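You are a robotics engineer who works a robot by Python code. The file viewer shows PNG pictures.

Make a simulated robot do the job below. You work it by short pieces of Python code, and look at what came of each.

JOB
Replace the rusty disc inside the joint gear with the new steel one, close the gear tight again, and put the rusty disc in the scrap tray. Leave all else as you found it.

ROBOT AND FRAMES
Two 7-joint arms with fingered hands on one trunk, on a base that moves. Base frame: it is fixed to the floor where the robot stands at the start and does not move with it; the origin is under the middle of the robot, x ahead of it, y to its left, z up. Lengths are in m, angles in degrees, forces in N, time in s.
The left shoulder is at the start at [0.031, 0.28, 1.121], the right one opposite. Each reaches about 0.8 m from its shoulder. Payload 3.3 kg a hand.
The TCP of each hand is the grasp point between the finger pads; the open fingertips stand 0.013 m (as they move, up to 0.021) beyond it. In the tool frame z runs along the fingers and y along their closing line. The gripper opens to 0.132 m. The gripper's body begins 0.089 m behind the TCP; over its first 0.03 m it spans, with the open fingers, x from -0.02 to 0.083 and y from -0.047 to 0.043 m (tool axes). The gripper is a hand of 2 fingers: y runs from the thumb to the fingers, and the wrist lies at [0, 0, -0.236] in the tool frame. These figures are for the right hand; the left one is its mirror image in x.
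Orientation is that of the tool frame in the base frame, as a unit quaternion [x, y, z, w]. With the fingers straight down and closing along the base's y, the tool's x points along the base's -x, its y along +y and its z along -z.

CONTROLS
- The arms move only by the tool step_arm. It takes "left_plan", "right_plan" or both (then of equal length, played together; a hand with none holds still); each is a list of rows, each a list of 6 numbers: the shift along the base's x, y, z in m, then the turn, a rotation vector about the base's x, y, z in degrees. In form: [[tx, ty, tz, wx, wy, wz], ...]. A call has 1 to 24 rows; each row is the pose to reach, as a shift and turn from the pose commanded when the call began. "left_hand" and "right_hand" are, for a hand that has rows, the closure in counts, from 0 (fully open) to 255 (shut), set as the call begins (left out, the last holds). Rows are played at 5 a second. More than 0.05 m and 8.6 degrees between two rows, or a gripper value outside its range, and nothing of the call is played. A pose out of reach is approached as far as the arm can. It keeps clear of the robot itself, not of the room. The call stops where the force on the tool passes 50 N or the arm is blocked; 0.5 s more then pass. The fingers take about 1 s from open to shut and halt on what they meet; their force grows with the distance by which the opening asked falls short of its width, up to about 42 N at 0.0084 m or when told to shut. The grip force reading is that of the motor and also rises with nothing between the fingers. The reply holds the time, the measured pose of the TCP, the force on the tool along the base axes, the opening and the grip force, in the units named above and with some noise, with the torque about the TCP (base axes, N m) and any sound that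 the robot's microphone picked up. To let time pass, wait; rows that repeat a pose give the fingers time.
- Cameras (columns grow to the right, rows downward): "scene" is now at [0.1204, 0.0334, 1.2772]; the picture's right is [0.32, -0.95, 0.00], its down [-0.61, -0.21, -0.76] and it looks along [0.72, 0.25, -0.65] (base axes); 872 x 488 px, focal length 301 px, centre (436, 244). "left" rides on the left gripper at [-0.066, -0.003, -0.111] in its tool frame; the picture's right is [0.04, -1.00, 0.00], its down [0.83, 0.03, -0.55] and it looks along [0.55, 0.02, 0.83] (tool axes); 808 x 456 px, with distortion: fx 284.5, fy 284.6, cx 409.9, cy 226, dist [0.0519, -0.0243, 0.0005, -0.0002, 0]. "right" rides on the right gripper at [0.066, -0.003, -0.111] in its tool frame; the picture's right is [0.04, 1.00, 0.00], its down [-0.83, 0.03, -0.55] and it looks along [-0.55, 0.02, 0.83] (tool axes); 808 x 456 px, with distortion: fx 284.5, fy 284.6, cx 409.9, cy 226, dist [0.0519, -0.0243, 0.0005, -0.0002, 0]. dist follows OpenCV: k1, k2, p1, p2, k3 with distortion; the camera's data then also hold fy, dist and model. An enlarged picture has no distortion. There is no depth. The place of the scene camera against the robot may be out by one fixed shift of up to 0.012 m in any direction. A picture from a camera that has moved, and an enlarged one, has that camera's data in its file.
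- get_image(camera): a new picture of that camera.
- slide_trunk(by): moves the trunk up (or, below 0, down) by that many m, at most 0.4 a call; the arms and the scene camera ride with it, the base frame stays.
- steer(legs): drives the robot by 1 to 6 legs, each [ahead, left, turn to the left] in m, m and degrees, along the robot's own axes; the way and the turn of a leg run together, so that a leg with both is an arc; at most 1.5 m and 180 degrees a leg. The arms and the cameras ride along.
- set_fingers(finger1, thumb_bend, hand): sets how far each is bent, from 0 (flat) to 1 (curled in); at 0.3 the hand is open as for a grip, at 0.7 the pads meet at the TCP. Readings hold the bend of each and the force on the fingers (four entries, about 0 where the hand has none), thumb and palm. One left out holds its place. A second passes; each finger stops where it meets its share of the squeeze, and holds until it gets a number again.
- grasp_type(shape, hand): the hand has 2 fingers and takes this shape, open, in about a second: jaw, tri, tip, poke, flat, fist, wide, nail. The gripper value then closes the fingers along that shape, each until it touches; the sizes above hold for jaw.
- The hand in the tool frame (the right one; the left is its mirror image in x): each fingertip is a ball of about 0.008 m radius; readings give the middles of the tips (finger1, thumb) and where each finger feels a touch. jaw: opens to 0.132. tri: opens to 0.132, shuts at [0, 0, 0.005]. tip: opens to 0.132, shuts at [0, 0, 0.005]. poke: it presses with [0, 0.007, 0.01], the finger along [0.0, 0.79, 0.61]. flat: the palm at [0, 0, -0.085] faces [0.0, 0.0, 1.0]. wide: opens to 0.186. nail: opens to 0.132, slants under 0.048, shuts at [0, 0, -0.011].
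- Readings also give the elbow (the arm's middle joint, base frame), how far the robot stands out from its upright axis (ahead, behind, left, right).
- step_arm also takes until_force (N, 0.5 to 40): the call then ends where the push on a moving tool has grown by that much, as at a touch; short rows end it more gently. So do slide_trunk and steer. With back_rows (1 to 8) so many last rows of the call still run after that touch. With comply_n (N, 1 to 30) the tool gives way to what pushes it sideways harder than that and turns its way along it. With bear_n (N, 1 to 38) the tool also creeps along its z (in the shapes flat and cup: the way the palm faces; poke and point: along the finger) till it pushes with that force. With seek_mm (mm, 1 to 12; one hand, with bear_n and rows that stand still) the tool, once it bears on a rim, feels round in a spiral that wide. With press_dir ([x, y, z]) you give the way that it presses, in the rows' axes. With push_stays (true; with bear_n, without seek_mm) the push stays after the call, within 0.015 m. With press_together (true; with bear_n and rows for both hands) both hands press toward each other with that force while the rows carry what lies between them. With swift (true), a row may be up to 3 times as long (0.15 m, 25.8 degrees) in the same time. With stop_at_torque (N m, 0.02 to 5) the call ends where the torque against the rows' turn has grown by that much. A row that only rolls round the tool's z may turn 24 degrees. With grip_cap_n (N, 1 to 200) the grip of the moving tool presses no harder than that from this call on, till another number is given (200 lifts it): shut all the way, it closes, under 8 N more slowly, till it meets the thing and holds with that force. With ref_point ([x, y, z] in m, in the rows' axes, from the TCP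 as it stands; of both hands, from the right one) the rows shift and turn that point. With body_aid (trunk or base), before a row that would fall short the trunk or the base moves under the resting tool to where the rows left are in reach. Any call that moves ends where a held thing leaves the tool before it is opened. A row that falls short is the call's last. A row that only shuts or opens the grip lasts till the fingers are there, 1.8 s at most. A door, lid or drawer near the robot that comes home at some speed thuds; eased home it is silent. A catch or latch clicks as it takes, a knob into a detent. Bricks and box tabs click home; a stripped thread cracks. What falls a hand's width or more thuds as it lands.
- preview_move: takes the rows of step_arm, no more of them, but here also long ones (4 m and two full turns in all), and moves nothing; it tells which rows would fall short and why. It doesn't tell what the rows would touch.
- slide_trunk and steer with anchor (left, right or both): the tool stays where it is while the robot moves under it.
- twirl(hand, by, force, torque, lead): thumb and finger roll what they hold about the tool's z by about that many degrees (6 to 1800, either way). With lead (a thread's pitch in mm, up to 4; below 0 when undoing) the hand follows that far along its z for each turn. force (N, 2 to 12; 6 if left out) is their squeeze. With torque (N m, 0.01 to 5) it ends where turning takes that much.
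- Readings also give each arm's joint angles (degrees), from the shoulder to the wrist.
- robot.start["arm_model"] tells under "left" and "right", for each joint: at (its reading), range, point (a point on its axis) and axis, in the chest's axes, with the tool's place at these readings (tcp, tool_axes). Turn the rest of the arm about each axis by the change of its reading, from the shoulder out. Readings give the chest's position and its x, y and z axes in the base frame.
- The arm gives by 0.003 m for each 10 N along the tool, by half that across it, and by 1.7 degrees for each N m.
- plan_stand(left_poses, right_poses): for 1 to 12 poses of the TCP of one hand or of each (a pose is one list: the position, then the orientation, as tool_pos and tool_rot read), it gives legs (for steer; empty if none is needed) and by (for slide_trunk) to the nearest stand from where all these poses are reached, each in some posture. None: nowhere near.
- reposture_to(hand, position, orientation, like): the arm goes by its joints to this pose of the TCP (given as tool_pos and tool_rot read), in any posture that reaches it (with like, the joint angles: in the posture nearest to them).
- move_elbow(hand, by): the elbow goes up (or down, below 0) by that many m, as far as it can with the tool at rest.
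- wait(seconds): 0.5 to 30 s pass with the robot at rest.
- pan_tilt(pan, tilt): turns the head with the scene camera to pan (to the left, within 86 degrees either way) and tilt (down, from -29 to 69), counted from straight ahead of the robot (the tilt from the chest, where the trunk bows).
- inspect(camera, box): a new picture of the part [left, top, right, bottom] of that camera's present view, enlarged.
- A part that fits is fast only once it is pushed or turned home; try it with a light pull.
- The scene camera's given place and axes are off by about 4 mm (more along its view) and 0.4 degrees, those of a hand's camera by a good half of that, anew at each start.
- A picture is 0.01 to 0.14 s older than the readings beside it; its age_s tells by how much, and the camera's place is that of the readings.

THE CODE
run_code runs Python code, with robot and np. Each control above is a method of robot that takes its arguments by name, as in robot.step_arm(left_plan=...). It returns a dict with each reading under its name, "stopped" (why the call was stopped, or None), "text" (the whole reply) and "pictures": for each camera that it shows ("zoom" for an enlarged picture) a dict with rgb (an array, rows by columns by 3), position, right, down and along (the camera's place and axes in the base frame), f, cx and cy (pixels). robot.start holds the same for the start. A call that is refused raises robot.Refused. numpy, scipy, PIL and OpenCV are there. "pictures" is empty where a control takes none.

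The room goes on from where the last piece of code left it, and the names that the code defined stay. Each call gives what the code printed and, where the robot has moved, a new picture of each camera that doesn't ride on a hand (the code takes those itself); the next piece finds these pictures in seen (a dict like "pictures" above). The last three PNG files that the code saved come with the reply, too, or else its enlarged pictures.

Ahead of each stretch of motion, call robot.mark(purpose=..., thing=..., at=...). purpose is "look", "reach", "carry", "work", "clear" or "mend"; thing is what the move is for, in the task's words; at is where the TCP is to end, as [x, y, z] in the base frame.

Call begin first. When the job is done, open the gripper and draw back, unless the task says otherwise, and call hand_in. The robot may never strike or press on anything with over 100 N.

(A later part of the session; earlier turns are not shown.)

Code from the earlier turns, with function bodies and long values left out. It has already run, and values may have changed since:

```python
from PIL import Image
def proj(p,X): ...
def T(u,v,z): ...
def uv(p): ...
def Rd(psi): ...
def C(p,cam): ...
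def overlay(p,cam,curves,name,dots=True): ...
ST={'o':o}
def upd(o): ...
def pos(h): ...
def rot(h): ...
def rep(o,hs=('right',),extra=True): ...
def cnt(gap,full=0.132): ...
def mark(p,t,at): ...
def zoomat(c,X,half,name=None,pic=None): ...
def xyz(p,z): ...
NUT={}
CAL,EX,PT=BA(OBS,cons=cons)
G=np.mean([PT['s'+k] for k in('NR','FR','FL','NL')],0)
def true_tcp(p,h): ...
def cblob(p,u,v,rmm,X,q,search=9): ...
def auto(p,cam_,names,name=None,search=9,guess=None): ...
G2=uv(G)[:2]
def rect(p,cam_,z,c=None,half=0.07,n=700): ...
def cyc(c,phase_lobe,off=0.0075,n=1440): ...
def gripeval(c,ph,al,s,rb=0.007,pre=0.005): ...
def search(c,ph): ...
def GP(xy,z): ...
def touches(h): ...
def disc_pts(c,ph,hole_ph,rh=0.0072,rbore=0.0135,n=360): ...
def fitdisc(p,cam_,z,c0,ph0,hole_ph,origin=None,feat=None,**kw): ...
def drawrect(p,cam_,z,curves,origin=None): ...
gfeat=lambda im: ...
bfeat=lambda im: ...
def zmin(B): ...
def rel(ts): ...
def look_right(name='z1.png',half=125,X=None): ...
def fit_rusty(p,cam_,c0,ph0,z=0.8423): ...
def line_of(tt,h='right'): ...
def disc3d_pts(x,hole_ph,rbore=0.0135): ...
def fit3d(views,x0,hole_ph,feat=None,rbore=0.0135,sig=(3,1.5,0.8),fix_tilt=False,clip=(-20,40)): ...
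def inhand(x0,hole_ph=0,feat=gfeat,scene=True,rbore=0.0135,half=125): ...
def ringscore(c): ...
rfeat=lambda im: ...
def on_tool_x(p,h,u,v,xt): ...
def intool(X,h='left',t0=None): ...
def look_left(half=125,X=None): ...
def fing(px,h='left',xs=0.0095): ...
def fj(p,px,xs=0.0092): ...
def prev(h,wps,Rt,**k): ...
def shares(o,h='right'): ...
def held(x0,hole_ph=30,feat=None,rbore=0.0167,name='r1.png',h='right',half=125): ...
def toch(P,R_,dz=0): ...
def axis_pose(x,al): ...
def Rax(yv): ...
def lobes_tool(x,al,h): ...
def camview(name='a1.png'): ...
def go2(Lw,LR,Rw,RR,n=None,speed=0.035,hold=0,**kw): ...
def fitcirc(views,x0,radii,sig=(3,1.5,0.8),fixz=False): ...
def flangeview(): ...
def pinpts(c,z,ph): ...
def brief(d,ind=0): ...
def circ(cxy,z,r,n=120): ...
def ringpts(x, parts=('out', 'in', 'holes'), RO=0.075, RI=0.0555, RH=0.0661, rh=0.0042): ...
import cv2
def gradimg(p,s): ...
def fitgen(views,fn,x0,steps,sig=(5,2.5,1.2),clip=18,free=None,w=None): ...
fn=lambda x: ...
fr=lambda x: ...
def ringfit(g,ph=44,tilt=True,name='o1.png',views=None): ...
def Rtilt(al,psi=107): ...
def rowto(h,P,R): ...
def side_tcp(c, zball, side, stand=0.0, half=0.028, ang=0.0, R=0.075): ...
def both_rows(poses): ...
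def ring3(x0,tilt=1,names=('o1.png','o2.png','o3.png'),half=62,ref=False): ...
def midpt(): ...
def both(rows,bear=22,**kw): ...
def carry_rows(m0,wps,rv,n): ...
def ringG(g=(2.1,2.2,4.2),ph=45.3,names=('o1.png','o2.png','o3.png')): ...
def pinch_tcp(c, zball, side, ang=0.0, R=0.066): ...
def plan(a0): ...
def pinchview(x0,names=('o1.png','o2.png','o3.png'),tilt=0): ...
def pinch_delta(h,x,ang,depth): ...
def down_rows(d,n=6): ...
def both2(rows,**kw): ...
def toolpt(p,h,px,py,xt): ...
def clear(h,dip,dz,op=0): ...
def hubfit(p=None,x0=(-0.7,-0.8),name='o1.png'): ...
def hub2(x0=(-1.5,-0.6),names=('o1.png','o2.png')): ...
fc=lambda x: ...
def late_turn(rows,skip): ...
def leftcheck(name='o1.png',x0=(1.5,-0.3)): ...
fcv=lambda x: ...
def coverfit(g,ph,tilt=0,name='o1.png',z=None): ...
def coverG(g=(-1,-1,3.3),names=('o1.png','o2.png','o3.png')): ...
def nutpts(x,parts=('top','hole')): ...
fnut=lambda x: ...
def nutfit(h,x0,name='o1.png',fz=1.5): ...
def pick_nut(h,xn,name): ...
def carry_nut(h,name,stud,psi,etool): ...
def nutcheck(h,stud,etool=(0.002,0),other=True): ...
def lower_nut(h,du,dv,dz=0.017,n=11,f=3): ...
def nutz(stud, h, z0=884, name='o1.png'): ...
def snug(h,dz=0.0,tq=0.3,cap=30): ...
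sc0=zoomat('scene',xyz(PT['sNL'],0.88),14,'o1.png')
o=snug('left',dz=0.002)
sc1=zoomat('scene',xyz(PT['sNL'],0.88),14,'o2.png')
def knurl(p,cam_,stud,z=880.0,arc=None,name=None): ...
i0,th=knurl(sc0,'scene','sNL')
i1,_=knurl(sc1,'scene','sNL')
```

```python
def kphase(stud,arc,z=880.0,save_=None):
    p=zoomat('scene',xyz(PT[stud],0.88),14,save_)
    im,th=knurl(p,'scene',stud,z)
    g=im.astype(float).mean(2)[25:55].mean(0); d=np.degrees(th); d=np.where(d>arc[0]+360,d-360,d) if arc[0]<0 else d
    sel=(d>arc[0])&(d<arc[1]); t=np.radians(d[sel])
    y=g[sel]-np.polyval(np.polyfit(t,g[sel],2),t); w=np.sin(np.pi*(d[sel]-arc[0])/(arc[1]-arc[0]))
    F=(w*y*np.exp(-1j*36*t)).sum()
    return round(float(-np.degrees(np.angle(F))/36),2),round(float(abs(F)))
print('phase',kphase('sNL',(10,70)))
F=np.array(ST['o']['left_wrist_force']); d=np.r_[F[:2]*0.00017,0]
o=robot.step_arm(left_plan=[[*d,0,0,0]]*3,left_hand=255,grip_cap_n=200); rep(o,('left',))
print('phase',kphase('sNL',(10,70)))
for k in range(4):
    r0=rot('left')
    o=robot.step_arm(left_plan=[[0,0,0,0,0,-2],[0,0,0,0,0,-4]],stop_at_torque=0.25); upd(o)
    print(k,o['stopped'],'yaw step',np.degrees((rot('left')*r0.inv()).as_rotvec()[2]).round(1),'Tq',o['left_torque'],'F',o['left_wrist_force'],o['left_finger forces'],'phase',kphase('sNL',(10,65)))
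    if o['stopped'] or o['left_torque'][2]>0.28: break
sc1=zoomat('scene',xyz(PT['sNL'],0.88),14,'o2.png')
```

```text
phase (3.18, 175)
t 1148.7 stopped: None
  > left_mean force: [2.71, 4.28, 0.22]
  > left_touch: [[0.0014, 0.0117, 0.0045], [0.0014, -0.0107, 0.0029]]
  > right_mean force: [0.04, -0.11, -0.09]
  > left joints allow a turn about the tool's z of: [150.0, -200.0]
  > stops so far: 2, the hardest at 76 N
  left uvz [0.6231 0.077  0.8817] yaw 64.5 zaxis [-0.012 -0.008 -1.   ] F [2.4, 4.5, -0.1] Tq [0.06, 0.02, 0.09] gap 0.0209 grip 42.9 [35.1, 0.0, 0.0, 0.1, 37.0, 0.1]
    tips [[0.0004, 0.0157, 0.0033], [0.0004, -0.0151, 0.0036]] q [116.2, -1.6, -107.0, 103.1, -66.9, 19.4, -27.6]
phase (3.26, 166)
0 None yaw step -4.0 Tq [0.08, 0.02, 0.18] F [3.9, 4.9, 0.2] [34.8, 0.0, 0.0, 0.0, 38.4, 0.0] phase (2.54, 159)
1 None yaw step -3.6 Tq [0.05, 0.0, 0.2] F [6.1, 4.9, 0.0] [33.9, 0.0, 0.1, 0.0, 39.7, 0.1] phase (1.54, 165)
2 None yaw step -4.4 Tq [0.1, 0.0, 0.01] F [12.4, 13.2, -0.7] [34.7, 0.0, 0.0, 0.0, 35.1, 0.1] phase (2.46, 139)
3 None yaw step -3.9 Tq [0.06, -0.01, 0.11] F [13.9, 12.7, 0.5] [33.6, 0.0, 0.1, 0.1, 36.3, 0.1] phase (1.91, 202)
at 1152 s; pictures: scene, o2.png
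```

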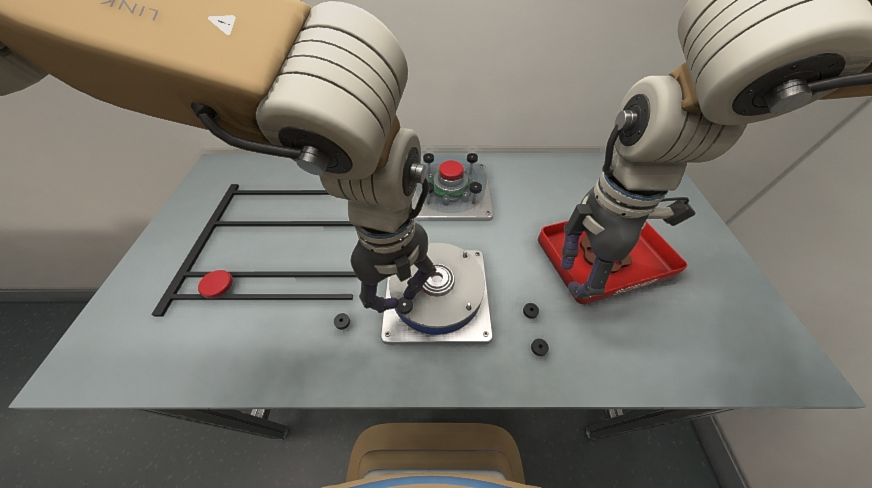

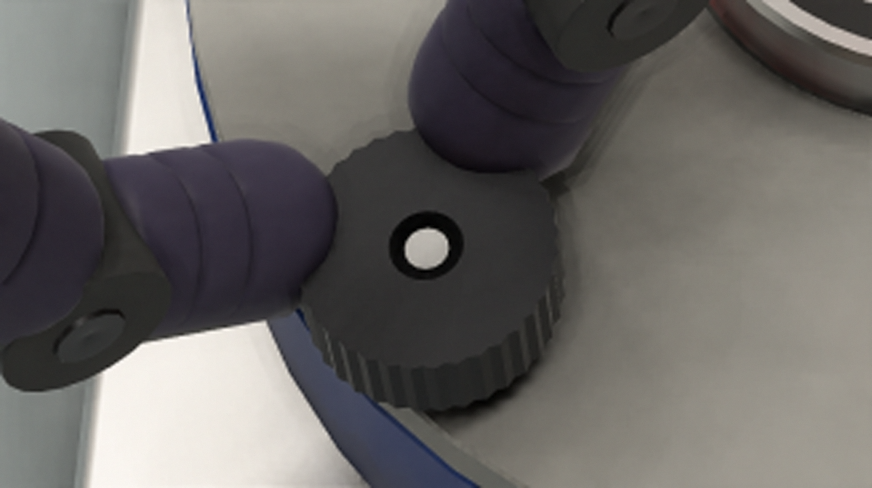

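```python
mark('clear','near left thumb nut',T(0.6132,0.1743,0.90))
o=robot.step_arm(left_plan=[[0]*6]+[[0,0,z,0,0,0] for z in (0.002,0.012,0.022)],left_hand=cnt(0.040)); rep(o,('left',))
c=NUT['far right']['c']/1000
mark('reach','far right thumb nut',T(c[0],c[1],0.835))
o=robot.grasp_type(shape='tip',hand='right'); upd(o)
go2([T(0.618,0.12,0.91),T(0.6132,0.1743,0.90)],Rd(107),[T(0.640,-0.14,0.892),T(c[0],c[1],0.859)],Rd(140),right_hand=cnt(0.040))
xn=nutfit('right',NUT['far right']['c'])
sc=zoomat('scene',xyz(G,0.87),50,'o2.png')
```

```text
t 1154.1 stopped: None
  > left joints allow a turn about the tool's z of: [140.0, -220.0]
  > stops so far: 2, the hardest at 76 N
  left uvz [0.6232 0.0752 0.9045] yaw 48.2 zaxis [-0.016  0.    -1.   ] F [0.2, -0.4, -1.0] Tq [0.03, 0.01, 0.03] gap 0.0395 grip 0.0 [0.0, 0.0, 0.0, 0.0, 0.1, 0.1]
    tips [[0.0, 0.0275, 0.0063], [-0.0001, -0.0291, 0.0051]] q [120.1, -1.7, -106.5, 102.8, -66.6, 23.9, -43.7]
t 1158.6 stopped: None
  > left joints allow a turn about the tool's z of: [190.0, -160.0]
  > right joints allow a turn about the tool's z of: [200.0, -150.0]
  > stops so far: 2, the hardest at 76 N
  left uvz [0.6103 0.1743 0.8982] yaw 107.0 zaxis [ 0.    -0.007 -1.   ] F [-0.3, -0.1, -0.8] Tq [-0.04, -0.01, 0.0] gap 0.0395 grip 0.0 [0.0, 0.1, 0.1, 0.0, 0.0, 0.0]
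    tips [[0.0, 0.0275, 0.0063], [-0.0001, -0.0291, 0.0051]] q [119.2, 17.6, -106.4, 122.3, -69.4, 17.0, 13.9]
  right uvz [ 0.6303 -0.1238  0.8588] yaw 139.7 zaxis [-0.003 -0.008 -1.   ] F [0.1, -0.4, 0.4] Tq [0.01, 0.02, -0.04] gap 0.039 grip 0.1 [0.0, 0.0, 0.0, 0.0, 0.0, 0.1]
    tips [[-0.0005, 0.0277, 0.0054], [0.0001, -0.0287, 0.0045]] q [115.0, 16.7, -113.3, 117.2, -66.0, 11.8, -24.1]
nut [ 634.53 -125.86  836.09] rel [  4.28  -2.08 -22.71]
at 1159 s; pictures: scene, o1.png, o2.png
```

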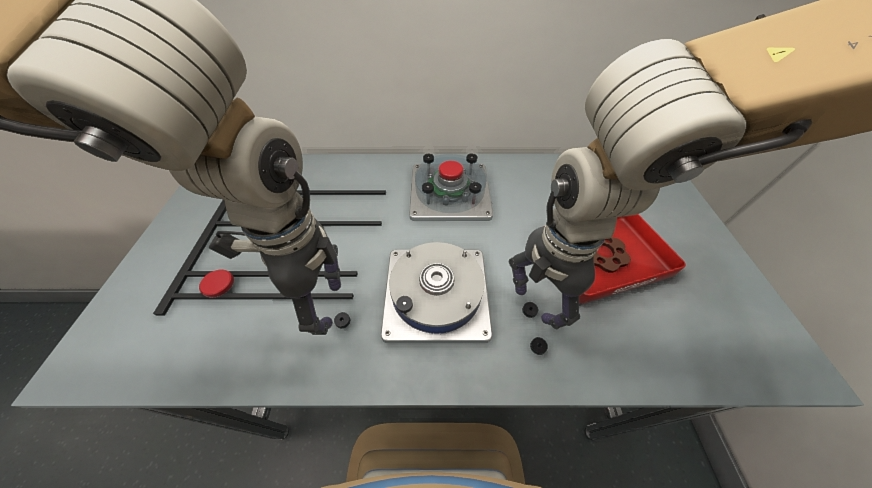

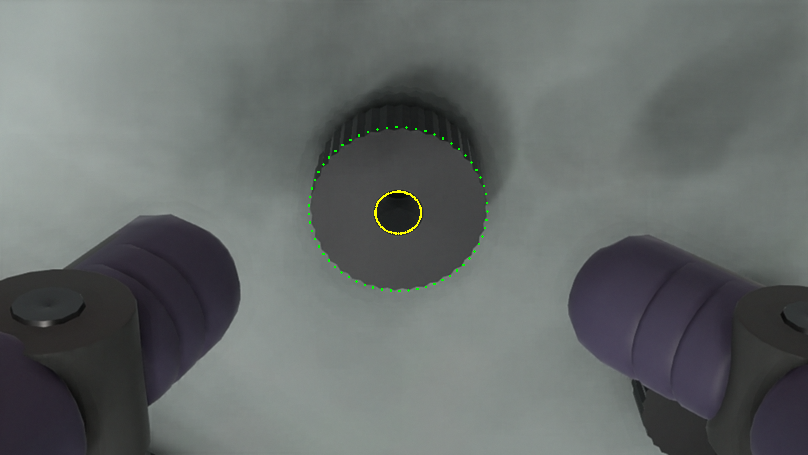

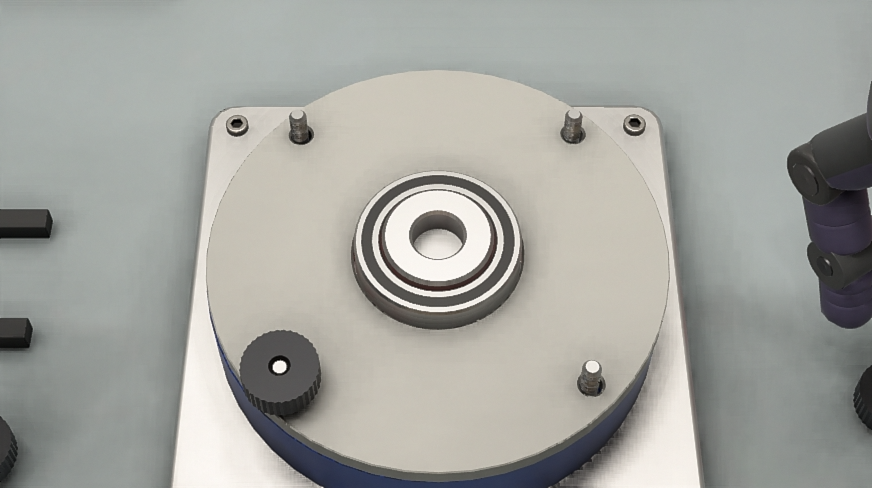

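```python
xn=nutfit('right',[634.2,-125.2,834.8],fz=0,name=None)
def pick_nut(h,xn,name,dz=1.0):
    t=uv(pos(h))*1000
    d=T(*((xn-t+[0,0,dz])/1000))
    o=robot.step_arm(**{h+'_plan':down_rows(d,6),h+'_hand':cnt(0.034)},until_force=5); rep(o,(h,))
    x=nutfit(h,xn,name=None)
    x=nutfit(h,[x[0],x[1],(x[2]+xn[2])/2],name='o1.png',fz=0)
    rel=x-uv(pos(h))*1000
    e=rot(h).inv().apply(T(*(rel/1000)))
    print('tool',(e*1000).round(2))
    if abs(e[0])>0.0012:
        d=rot(h).apply([e[0],0,0])
        o=robot.step_arm(**{h+'_plan':[[d[0],d[1],0,0,0,0]]}); rep(o,(h,))
    o=robot.step_arm(**{h+'_plan':[[0]*6]*2,h+'_hand':cnt(0.008)},grip_cap_n=8); rep(o,(h,))
    x=nutfit(h,x,fz=0)
    e=rot(h).inv().apply(T(*((x-uv(pos(h))*1000)/1000))); print('tool',(e*1000).round(2))
    return x,e
xn,e=pick_nut('right',xn,'far right')
```

```text
nut [ 634.3  -125.33  834.8 ] rel [  4.05  -1.56 -24.  ]
t 1160.2 stopped: None
  > right joints allow a turn about the tool's z of: [200.0, -150.0]
  > stops so far: 2, the hardest at 76 N
  right uvz [ 0.6365 -0.1248  0.8362] yaw 139.8 zaxis [-0.    -0.007 -1.   ] F [0.2, 0.0, 0.4] Tq [-0.02, 0.02, 0.04] gap 0.0333 grip 0.1 [0.0, 0.0, 0.0, 0.1, 0.0, 0.0]
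    tips [[-0.0004, 0.0246, 0.0045], [-0.0006, -0.0249, 0.0047]] q [111.9, 16.4, -115.2, 115.3, -65.0, 8.8, -25.8]
nut [ 633.16 -125.77  834.92] rel [-3.38 -1.02 -1.28]
nut [ 633.16 -125.76  834.86] rel [-3.38 -1.   -1.34]
tool [-0.99  3.38  1.35]
t 1161.2 stopped: None
  > left_mean force: [-0.05, 0.34, -0.14]
  > right_mean force: [0.16, 0.0, 0.29]
  > right_touch: [[-0.0001, 0.0135, 0.0048], [-0.0006, -0.0097, 0.005]]
  > right joints allow a turn about the tool's z of: [200.0, -150.0]
  > stops so far: 2, the hardest at 76 N
  right uvz [ 0.6364 -0.1247  0.836 ] yaw 139.7 zaxis [-0.002 -0.006 -1.   ] F [0.1, -0.1, -1.1] Tq [-0.02, 0.02, 0.0] gap 0.0176 grip 7.8 [7.7, 0.0, 0.0, 0.0, 7.7, 0.0]
    tips [[0.0, 0.0189, 0.0049], [0.0003, -0.0162, 0.0047]] q [111.9, 16.4, -115.2, 115.3, -65.0, 8.8, -25.8]
nut [ 632.9  -125.44  834.86] rel [-3.55 -0.71 -1.14]
tool [-1.32  3.37  1.15]
at 1161 s; pictures: scene, o1.png
```

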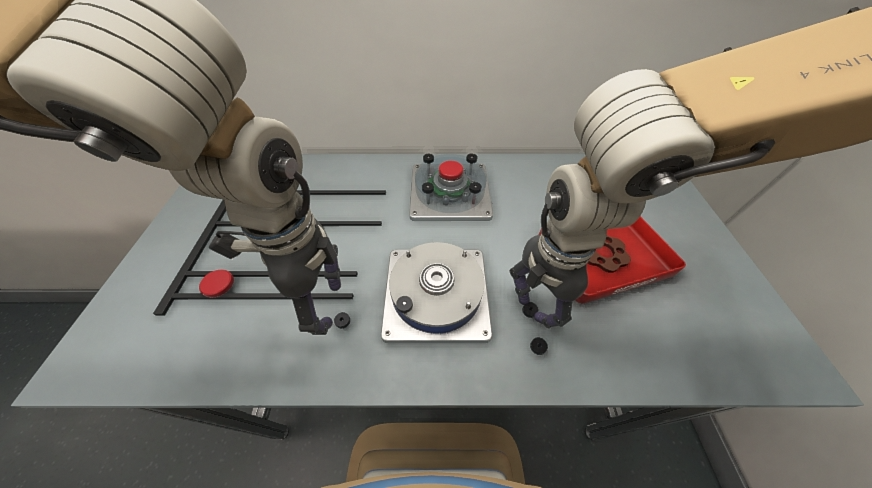

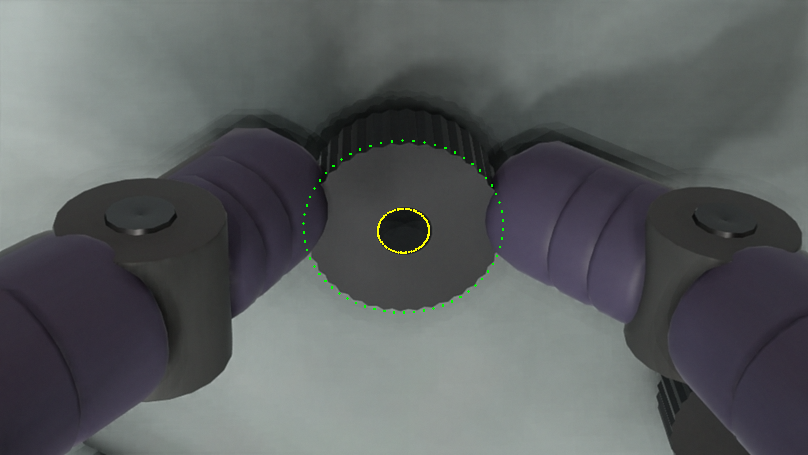

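```python
et=(-0.0012,0.0026)
prev('right',[T(0.64,-0.11,0.885),T(0.69,-0.05,0.909),xyz(PT['sFR'],0.8995)],Rd(185))
carry_nut('right','far right','sFR',185,et)
def nutcheck(h,stud,etool,ez=0.0012):
    t=pos(h); guess=uv(t+rot(h).apply([etool[0],etool[1],ez]))*1000
    p_=zoomat(h,t,80)
    x=fitgen([(p_,h)],fnut,guess,[1.5,1.5,0],sig=(10,5,2.5),clip=6)
    print('tool',(rot(h).inv().apply(T(*(x/1000))-t)*1000).round(2),'vs stud (raw)',(x[:2]-uv(PT[stud])[:2]*1000).round(2),'z',x[2].round(1))
    sc=zoomat('scene',xyz(PT[stud],0.885),16)
    oh='right' if h=='left' else 'left'
    ot=zoomat(oh,xyz(PT[stud],0.885),24)
    cs=uv(PT[stud])[:2]-G2
    s_=[circ(cs,0.8805,0.002,20),circ(cs,0.8668,0.0042,30)]
    ideal=fnut([*(uv(PT[stud])[:2]*1000),x[2]+0.7])
    overlay(p_,h,fnut(x)+s_,'o1.png'); overlay(sc,'scene',ideal+s_,'o2.png'); overlay(ot,oh,ideal+s_,'o3.png')
    return x,p_,sc,ot
xn,p_,sc,ot=nutcheck('right','sFR',et)
```

```text
every row is in reach
right fingertips at the last pose, as now bent (base frame): [[0.69, 0.169, 0.894], [0.686, 0.204, 0.894]]
t 1164.5 stopped: None
  > right_touch: [[-0.0012, 0.0131, 0.0052], [-0.0011, -0.0092, 0.0048]]
  > right joints allow a turn about the tool's z of: [260.0, -110.0]
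  > stops so far: 2, the hardest at 76 N
  right uvz [ 0.7129 -0.0207  0.8995] yaw -174.7 zaxis [-0.     0.006 -1.   ] F [-0.1, -0.3, 0.5] Tq [0.01, 0.01, -0.01] gap 0.0179 grip 7.7 [7.9, 0.0, 0.1, 0.1, 7.7, 0.0]
    tips [[0.0, 0.0189, 0.0049], [0.0003, -0.0162, 0.0047]] q [119.8, -6.8, -119.5, 78.7, -62.2, 32.6, -81.4]
tool [-1.07  0.48  1.21] vs stud (raw) [-1.48 -0.64] z 898.3
at 1165 s; pictures: scene, o1.png, o2.png, o3.png
```

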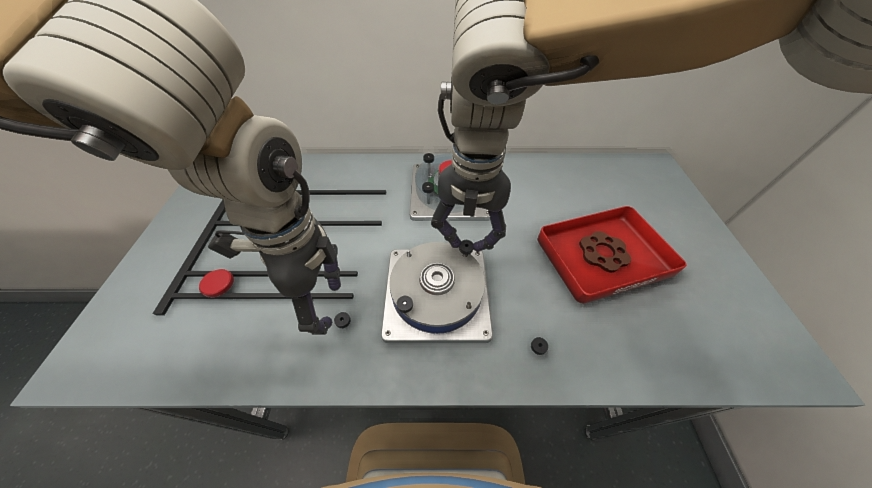

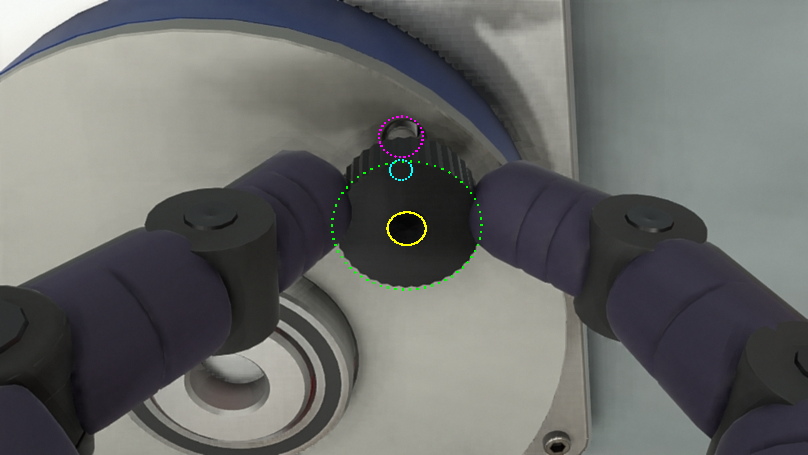

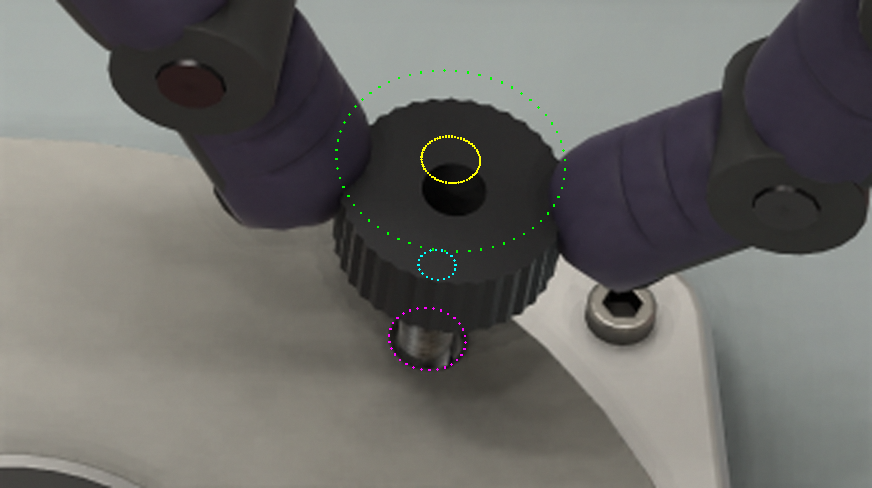

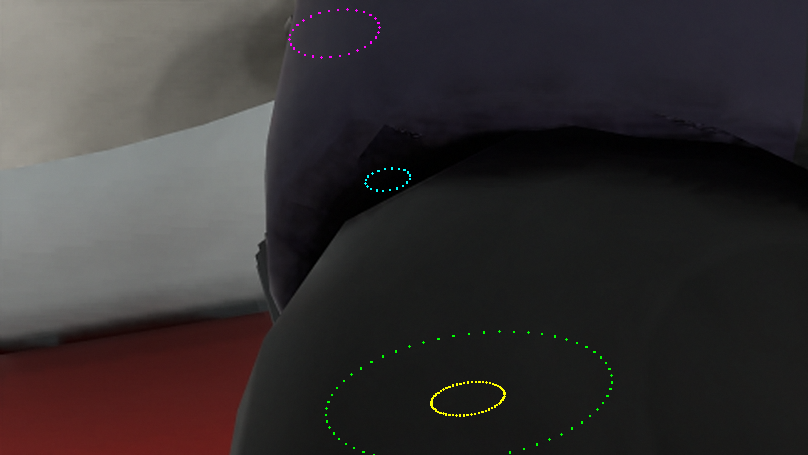

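```python
def nut2(h,stud,x0,names=('o1.png','o2.png')):
    c=uv(PT[stud])[:2]*1000
    p_=zoomat(h,pos(h),80); sc=zoomat('scene',xyz(PT[stud],0.885),16)
    x=fitgen([(p_,h),(sc,'scene')],fnut,x0,[1.5,1.5,1.5],sig=(12,6,3),clip=6)
    print('nut vs stud',(x[:2]-c).round(2),'z',x[2].round(2),'rel tcp',(x-uv(pos(h))*1000).round(2))
    cs=uv(PT[stud])[:2]-G2; s_=[circ(cs,0.8805,0.002,20),circ(cs,0.8668,0.0042,30)]
    if names: overlay(p_,h,fnut(x)+s_,names[0]); overlay(sc,'scene',fnut(x)+s_,names[1])
    return x
c=uv(PT['sFR'])[:2]*1000
xn=nut2('right','sFR',[c[0]-2.2,c[1]-0.6,897],names=None)
d=T(*(np.r_[c-xn[:2],0]/1000))
o=robot.step_arm(right_plan=[[*(d*0.6),0,0,0],[*d,0,0,0]]); rep(o,('right',))
xn=nut2('right','sFR',[c[0],c[1],897])
if np.linalg.norm(xn[:2]-c)<0.9:
    o=lower_nut('right',*((c-xn[:2])/1000),dz=0.015,n=10)
    xn=nut2('right','sFR',[c[0],c[1],885.5])
```

```text
nut vs stud [-2.2  -0.37] z 896.84 rel tcp [-1.86  0.02 -2.66]
t 1165.1 stopped: None
  > right_touch: [[-0.0017, 0.0132, 0.0057], [-0.0007, -0.0098, 0.0057]]
  > right joints allow a turn about the tool's z of: [260.0, -110.0]
  > stops so far: 2, the hardest at 76 N
  right uvz [ 0.7165 -0.019   0.8987] yaw -174.7 zaxis [-0.     0.006 -1.   ] F [0.0, 0.3, -1.0] Tq [0.0, 0.01, 0.01] gap 0.0179 grip 8.4 [7.8, 0.0, 0.0, 0.1, 7.8, 0.0]
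    tips [[0.0, 0.0189, 0.0049], [0.0003, -0.0162, 0.0047]] q [119.7, -7.3, -119.9, 77.7, -62.2, 33.1, -81.9]
nut vs stud [1.1  0.42] z 895.45 rel tcp [-2.22 -0.89 -3.25]
at 1165 s; pictures: scene, o1.png, o2.png
```

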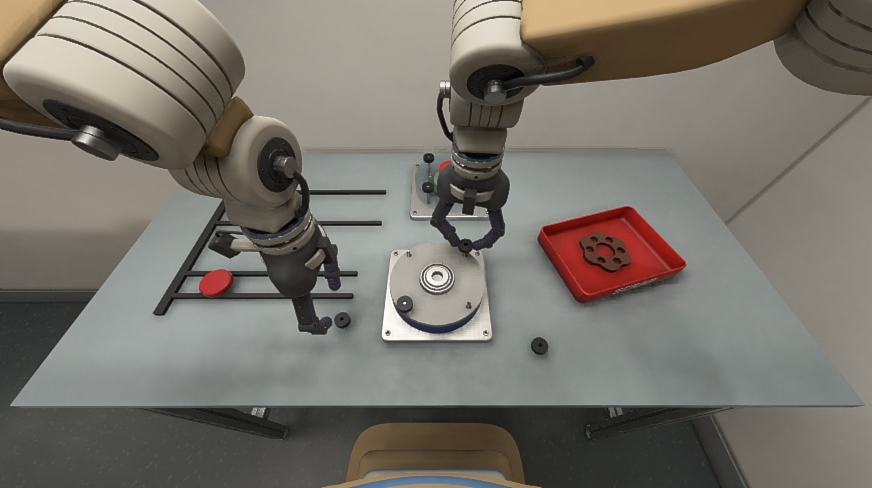

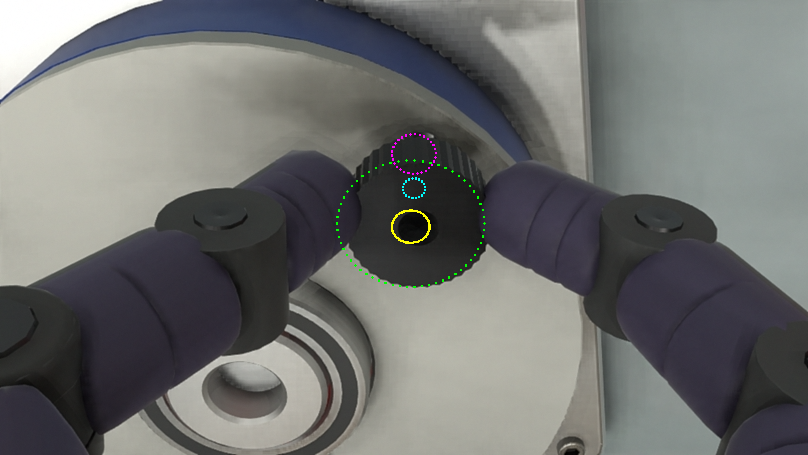

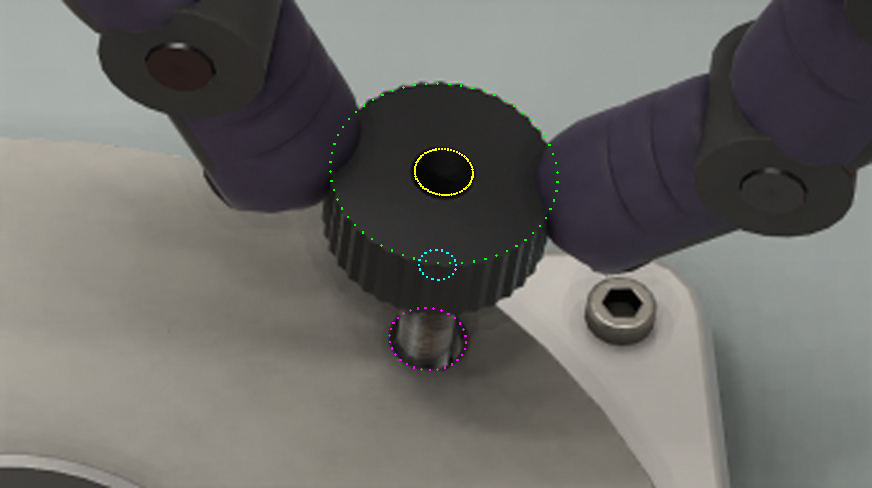

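```python
o=lower_nut('right',-0.0007,-0.0003,dz=0.014,n=10)
xn=nut2('right','sFR',[c[0],c[1],885.5])
```

```text
t 1167.4 stopped: None
  > right_touch: [[-0.0012, 0.0131, 0.0048], [-0.0019, -0.0095, 0.0054]]
  > right joints allow a turn about the tool's z of: [260.0, -110.0]
  > stops so far: 2, the hardest at 76 N
  right uvz [ 0.7173 -0.0196  0.8858] yaw -174.7 zaxis [-0.001  0.004 -1.   ] F [0.0, 0.1, 1.2] Tq [0.02, 0.0, -0.01] gap 0.0177 grip 8.4 [8.1, 0.0, 0.1, 0.0, 8.5, 0.1]
    tips [[0.0, 0.0189, 0.0049], [0.0003, -0.0162, 0.0047]] q [118.1, -7.3, -120.3, 78.1, -61.4, 31.4, -81.4]
nut vs stud [-0.19  0.31] z 884.27 rel tcp [-4.28 -0.45 -1.53]
at 1167 s; pictures: scene, o1.png, o2.png
```

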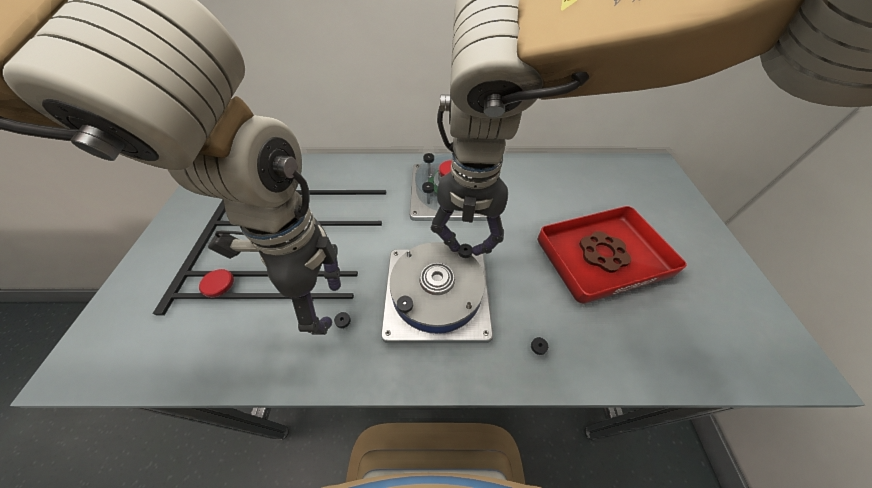

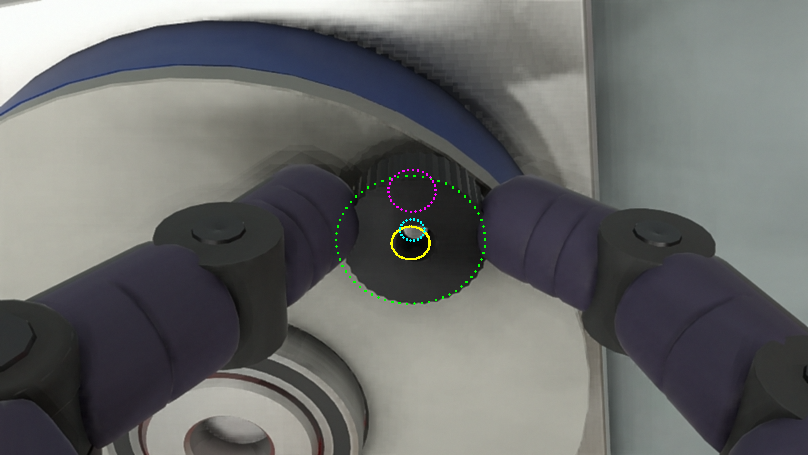

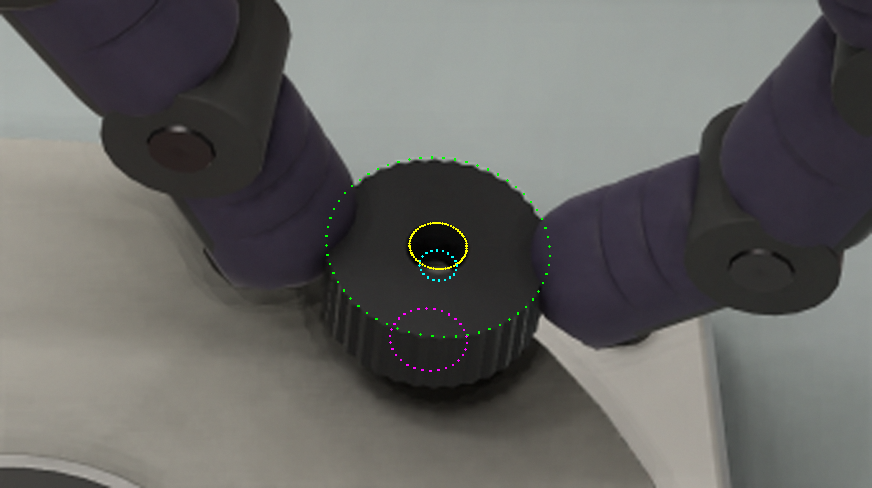

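```python
mark('work','far right thumb nut: screw on',xyz(PT['sFR'],0.8822))
def centre_on_nut(h,stud,xn,k=0.8):
    rel=xn-uv(pos(h))*1000
    d=T(k*rel[0]/1000,k*rel[1]/1000,0.6*(rel[2]+1.0)/1000)
    o=robot.step_arm(**{h+'_plan':[[0]*6,[*(d*0.5),0,0,0],[*d,0,0,0]],h+'_hand':cnt(0.031)},grip_cap_n=200); rep(o,(h,))
    p_=zoomat(h,pos(h),80)
    x=fitgen([(p_,h)],fnut,xn,[1.5,1.5,1.5],sig=(10,5,2.5),clip=6); overlay(p_,h,fnut(x),'o3.png')
    print('hand cam rel',(x-uv(pos(h))*1000).round(2))
    return nut2(h,stud,xn)
xn=centre_on_nut('right','sFR',xn)
```

```text
t 1169.1 stopped: None
  > right joints allow a turn about the tool's z of: [260.0, -110.0]
  > stops so far: 2, the hardest at 76 N
  right uvz [ 0.7127 -0.0191  0.884 ] yaw -174.7 zaxis [ 0.001  0.006 -1.   ] F [-0.4, 0.1, -0.4] Tq [-0.02, -0.01, 0.01] gap 0.0298 grip 0.1 [0.0, 0.0, 0.0, 0.1, 0.1, 0.1]
    tips [[-0.0008, 0.0237, 0.0053], [-0.0007, -0.0239, 0.0055]] q [118.1, -6.7, -119.8, 79.5, -61.5, 30.5, -80.7]
hand cam rel [ 0.13 -1.26  1.36]
nut vs stud [-0.6   0.38] z 884.86 rel tcp [-0.03 -0.87  0.86]
at 1169 s; pictures: scene, o3.png, o1.png, o2.png
```

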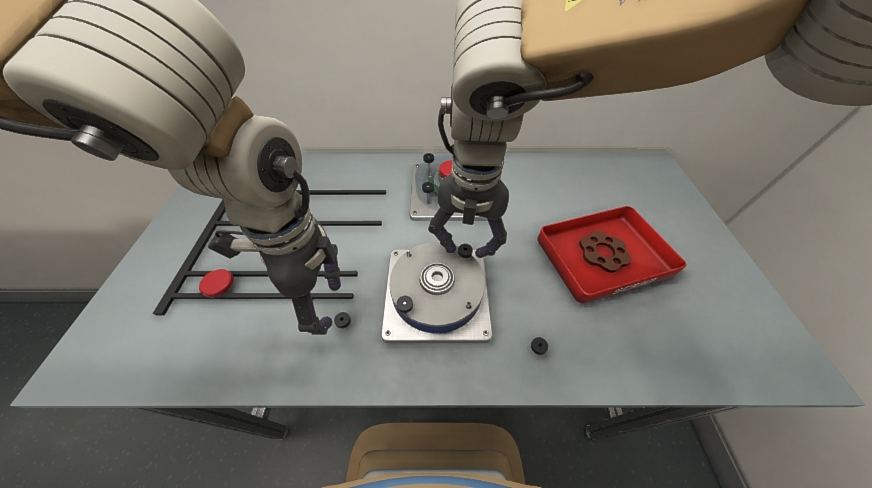

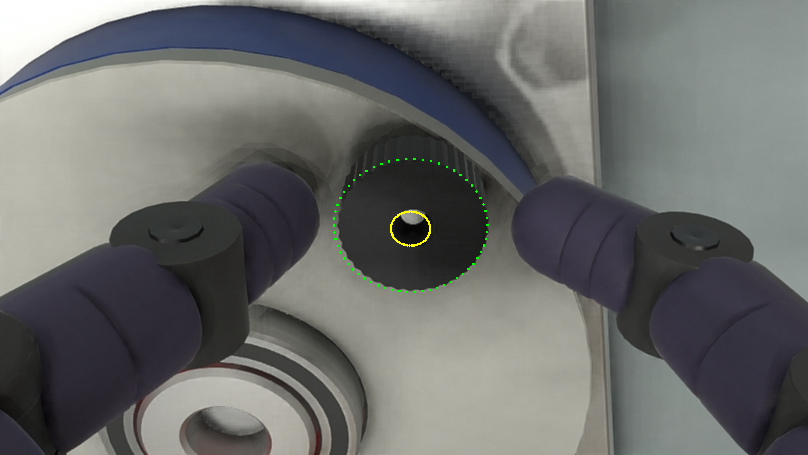

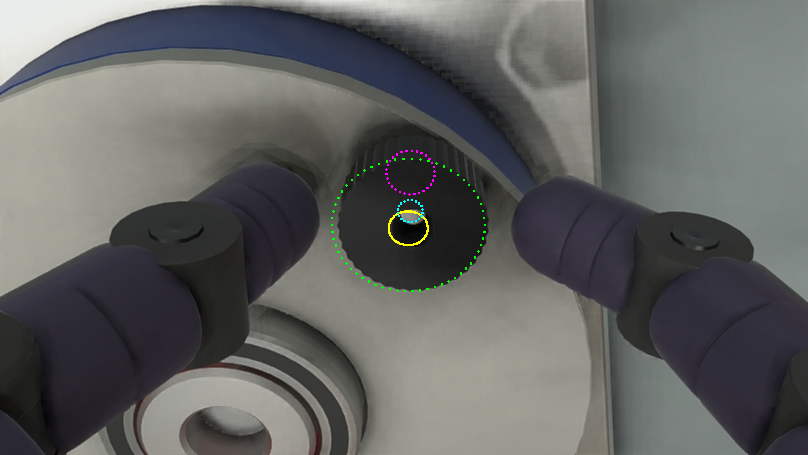

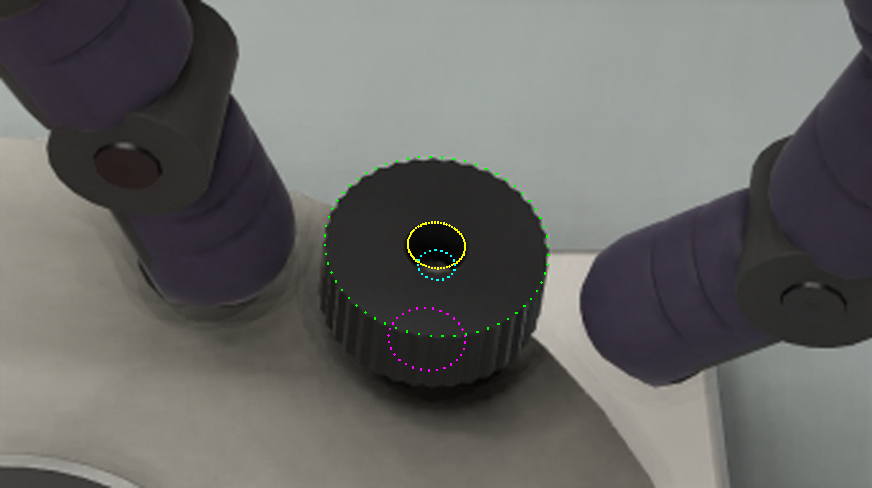

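```python
o=robot.twirl(hand='right',by=1800,force=8,lead=0.4,torque=0.25); rep(o,('right',))
print([l for l in o['text'].split('\n')[-4:]])
xn=nut2('right','sFR',[*c,880.5])
print('phase',kphase('sFR',(-30,60),save_='o3.png'))
```

```text
t 1230.5 stopped: None
  > left_mean force: [0.16, 0.1, -0.08]
  > right_mean force: [-0.3, 0.14, -0.24]
  > stops so far: 2, the hardest at 76 N
  > fingers rolled: 1140.0
  > strokes: 7
  right uvz [ 0.7127 -0.0203  0.8829] yaw -55.4 zaxis [-0.006 -0.006 -1.   ] F [-0.7, 1.1, 0.7] Tq [-0.01, 0.02, -0.01] gap 0.0259 grip 0.1 [0.0, 0.0, 0.0, 0.1, 0.1, 0.1]
    tips [[0.0007, 0.0211, 0.006], [0.0, -0.0214, 0.0045]] q [105.3, -5.2, -99.2, 69.8, -85.0, 15.6, 147.2]
['head pan, tilt: [-0.1, 52.1]', 'stops so far: 2, the hardest at 76 N', 'fingers rolled: 1140.0', 'strokes: 7']
nut vs stud [-1.32  0.84] z 882.51 rel tcp [-0.81  0.77 -0.39]
phase (-0.4, 57)
at 1231 s; pictures: scene, o1.png, o2.png, o3.png
```

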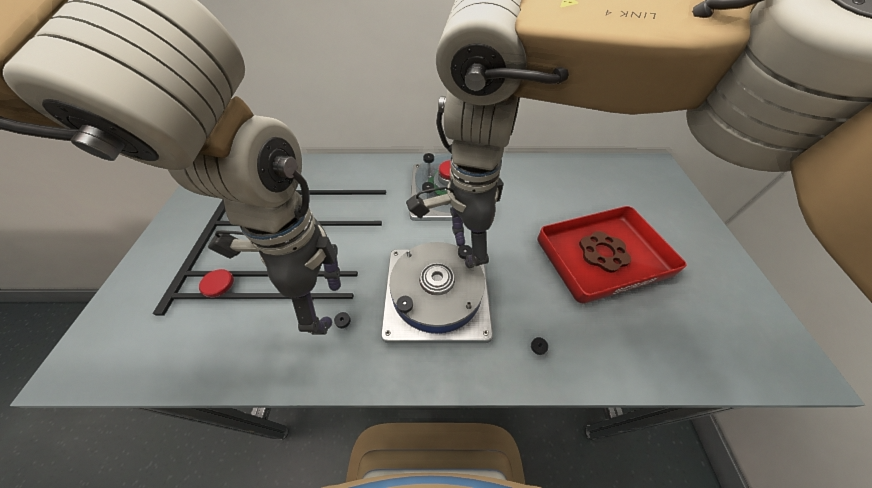

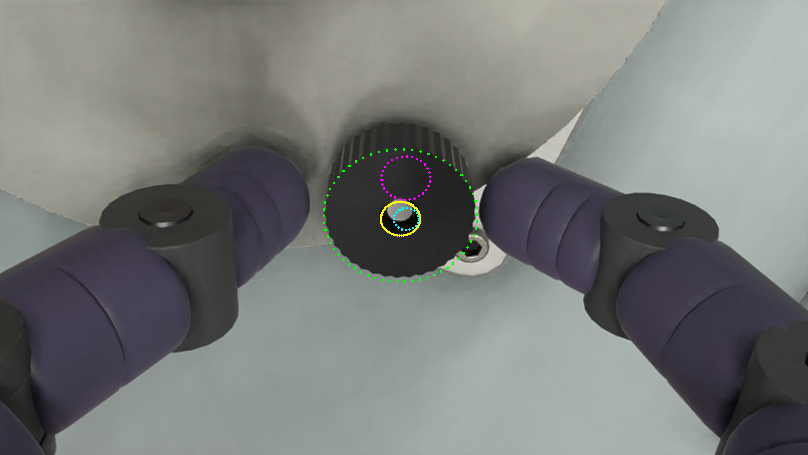

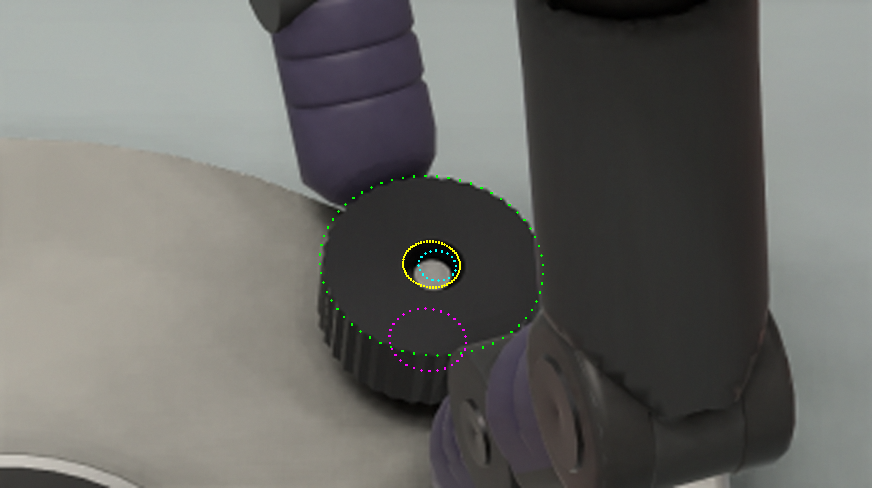

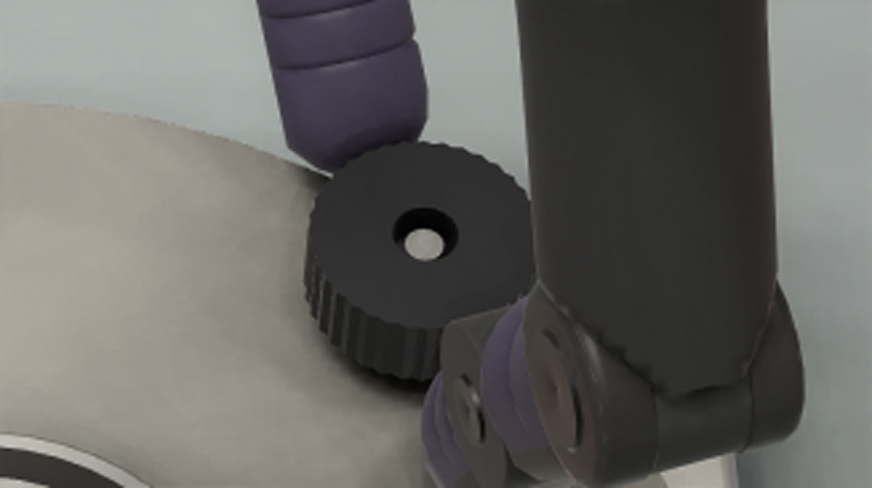

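```python
o=robot.twirl(hand='right',by=1200,force=8,lead=0.4,torque=0.25); rep(o,('right',))
print([l for l in o['text'].split('\n')[-4:]])
xn=nut2('right','sFR',[*c,880.5])
print('phase',kphase('sFR',(-30,60),save_='o3.png'))
```

```text
t 1295.2 stopped: None
  > left_mean force: [0.08, 0.28, -0.11]
  > right_mean force: [-3.08, -1.32, -0.2]
  > stops so far: 2, the hardest at 76 N
  > fingers rolled: 635.0
  > strokes: 7
  right uvz [ 0.7016 -0.0197  0.8811] yaw 29.9 zaxis [-0.016 -0.005 -1.   ] F [-0.5, 0.2, -0.4] Tq [-0.01, -0.01, -0.02] gap 0.0276 grip 0.0 [0.4, 0.0, 0.0, 0.1, 0.0, 0.0]
    tips [[0.0002, 0.0222, 0.0047], [0.0, -0.0214, 0.0045]] q [105.5, -4.2, -99.4, 73.8, -84.0, 16.1, 65.1]
['head pan, tilt: [-0.1, 52.1]', 'stops so far: 2, the hardest at 76 N', 'fingers rolled: 635.0', 'strokes: 7']
nut vs stud [-2.23  0.21] z 881.95 rel tcp [ 9.4  -0.44  0.85]
phase (-3.04, 558)
at 1297 s; pictures: scene, o1.png, o2.png, o3.png
```

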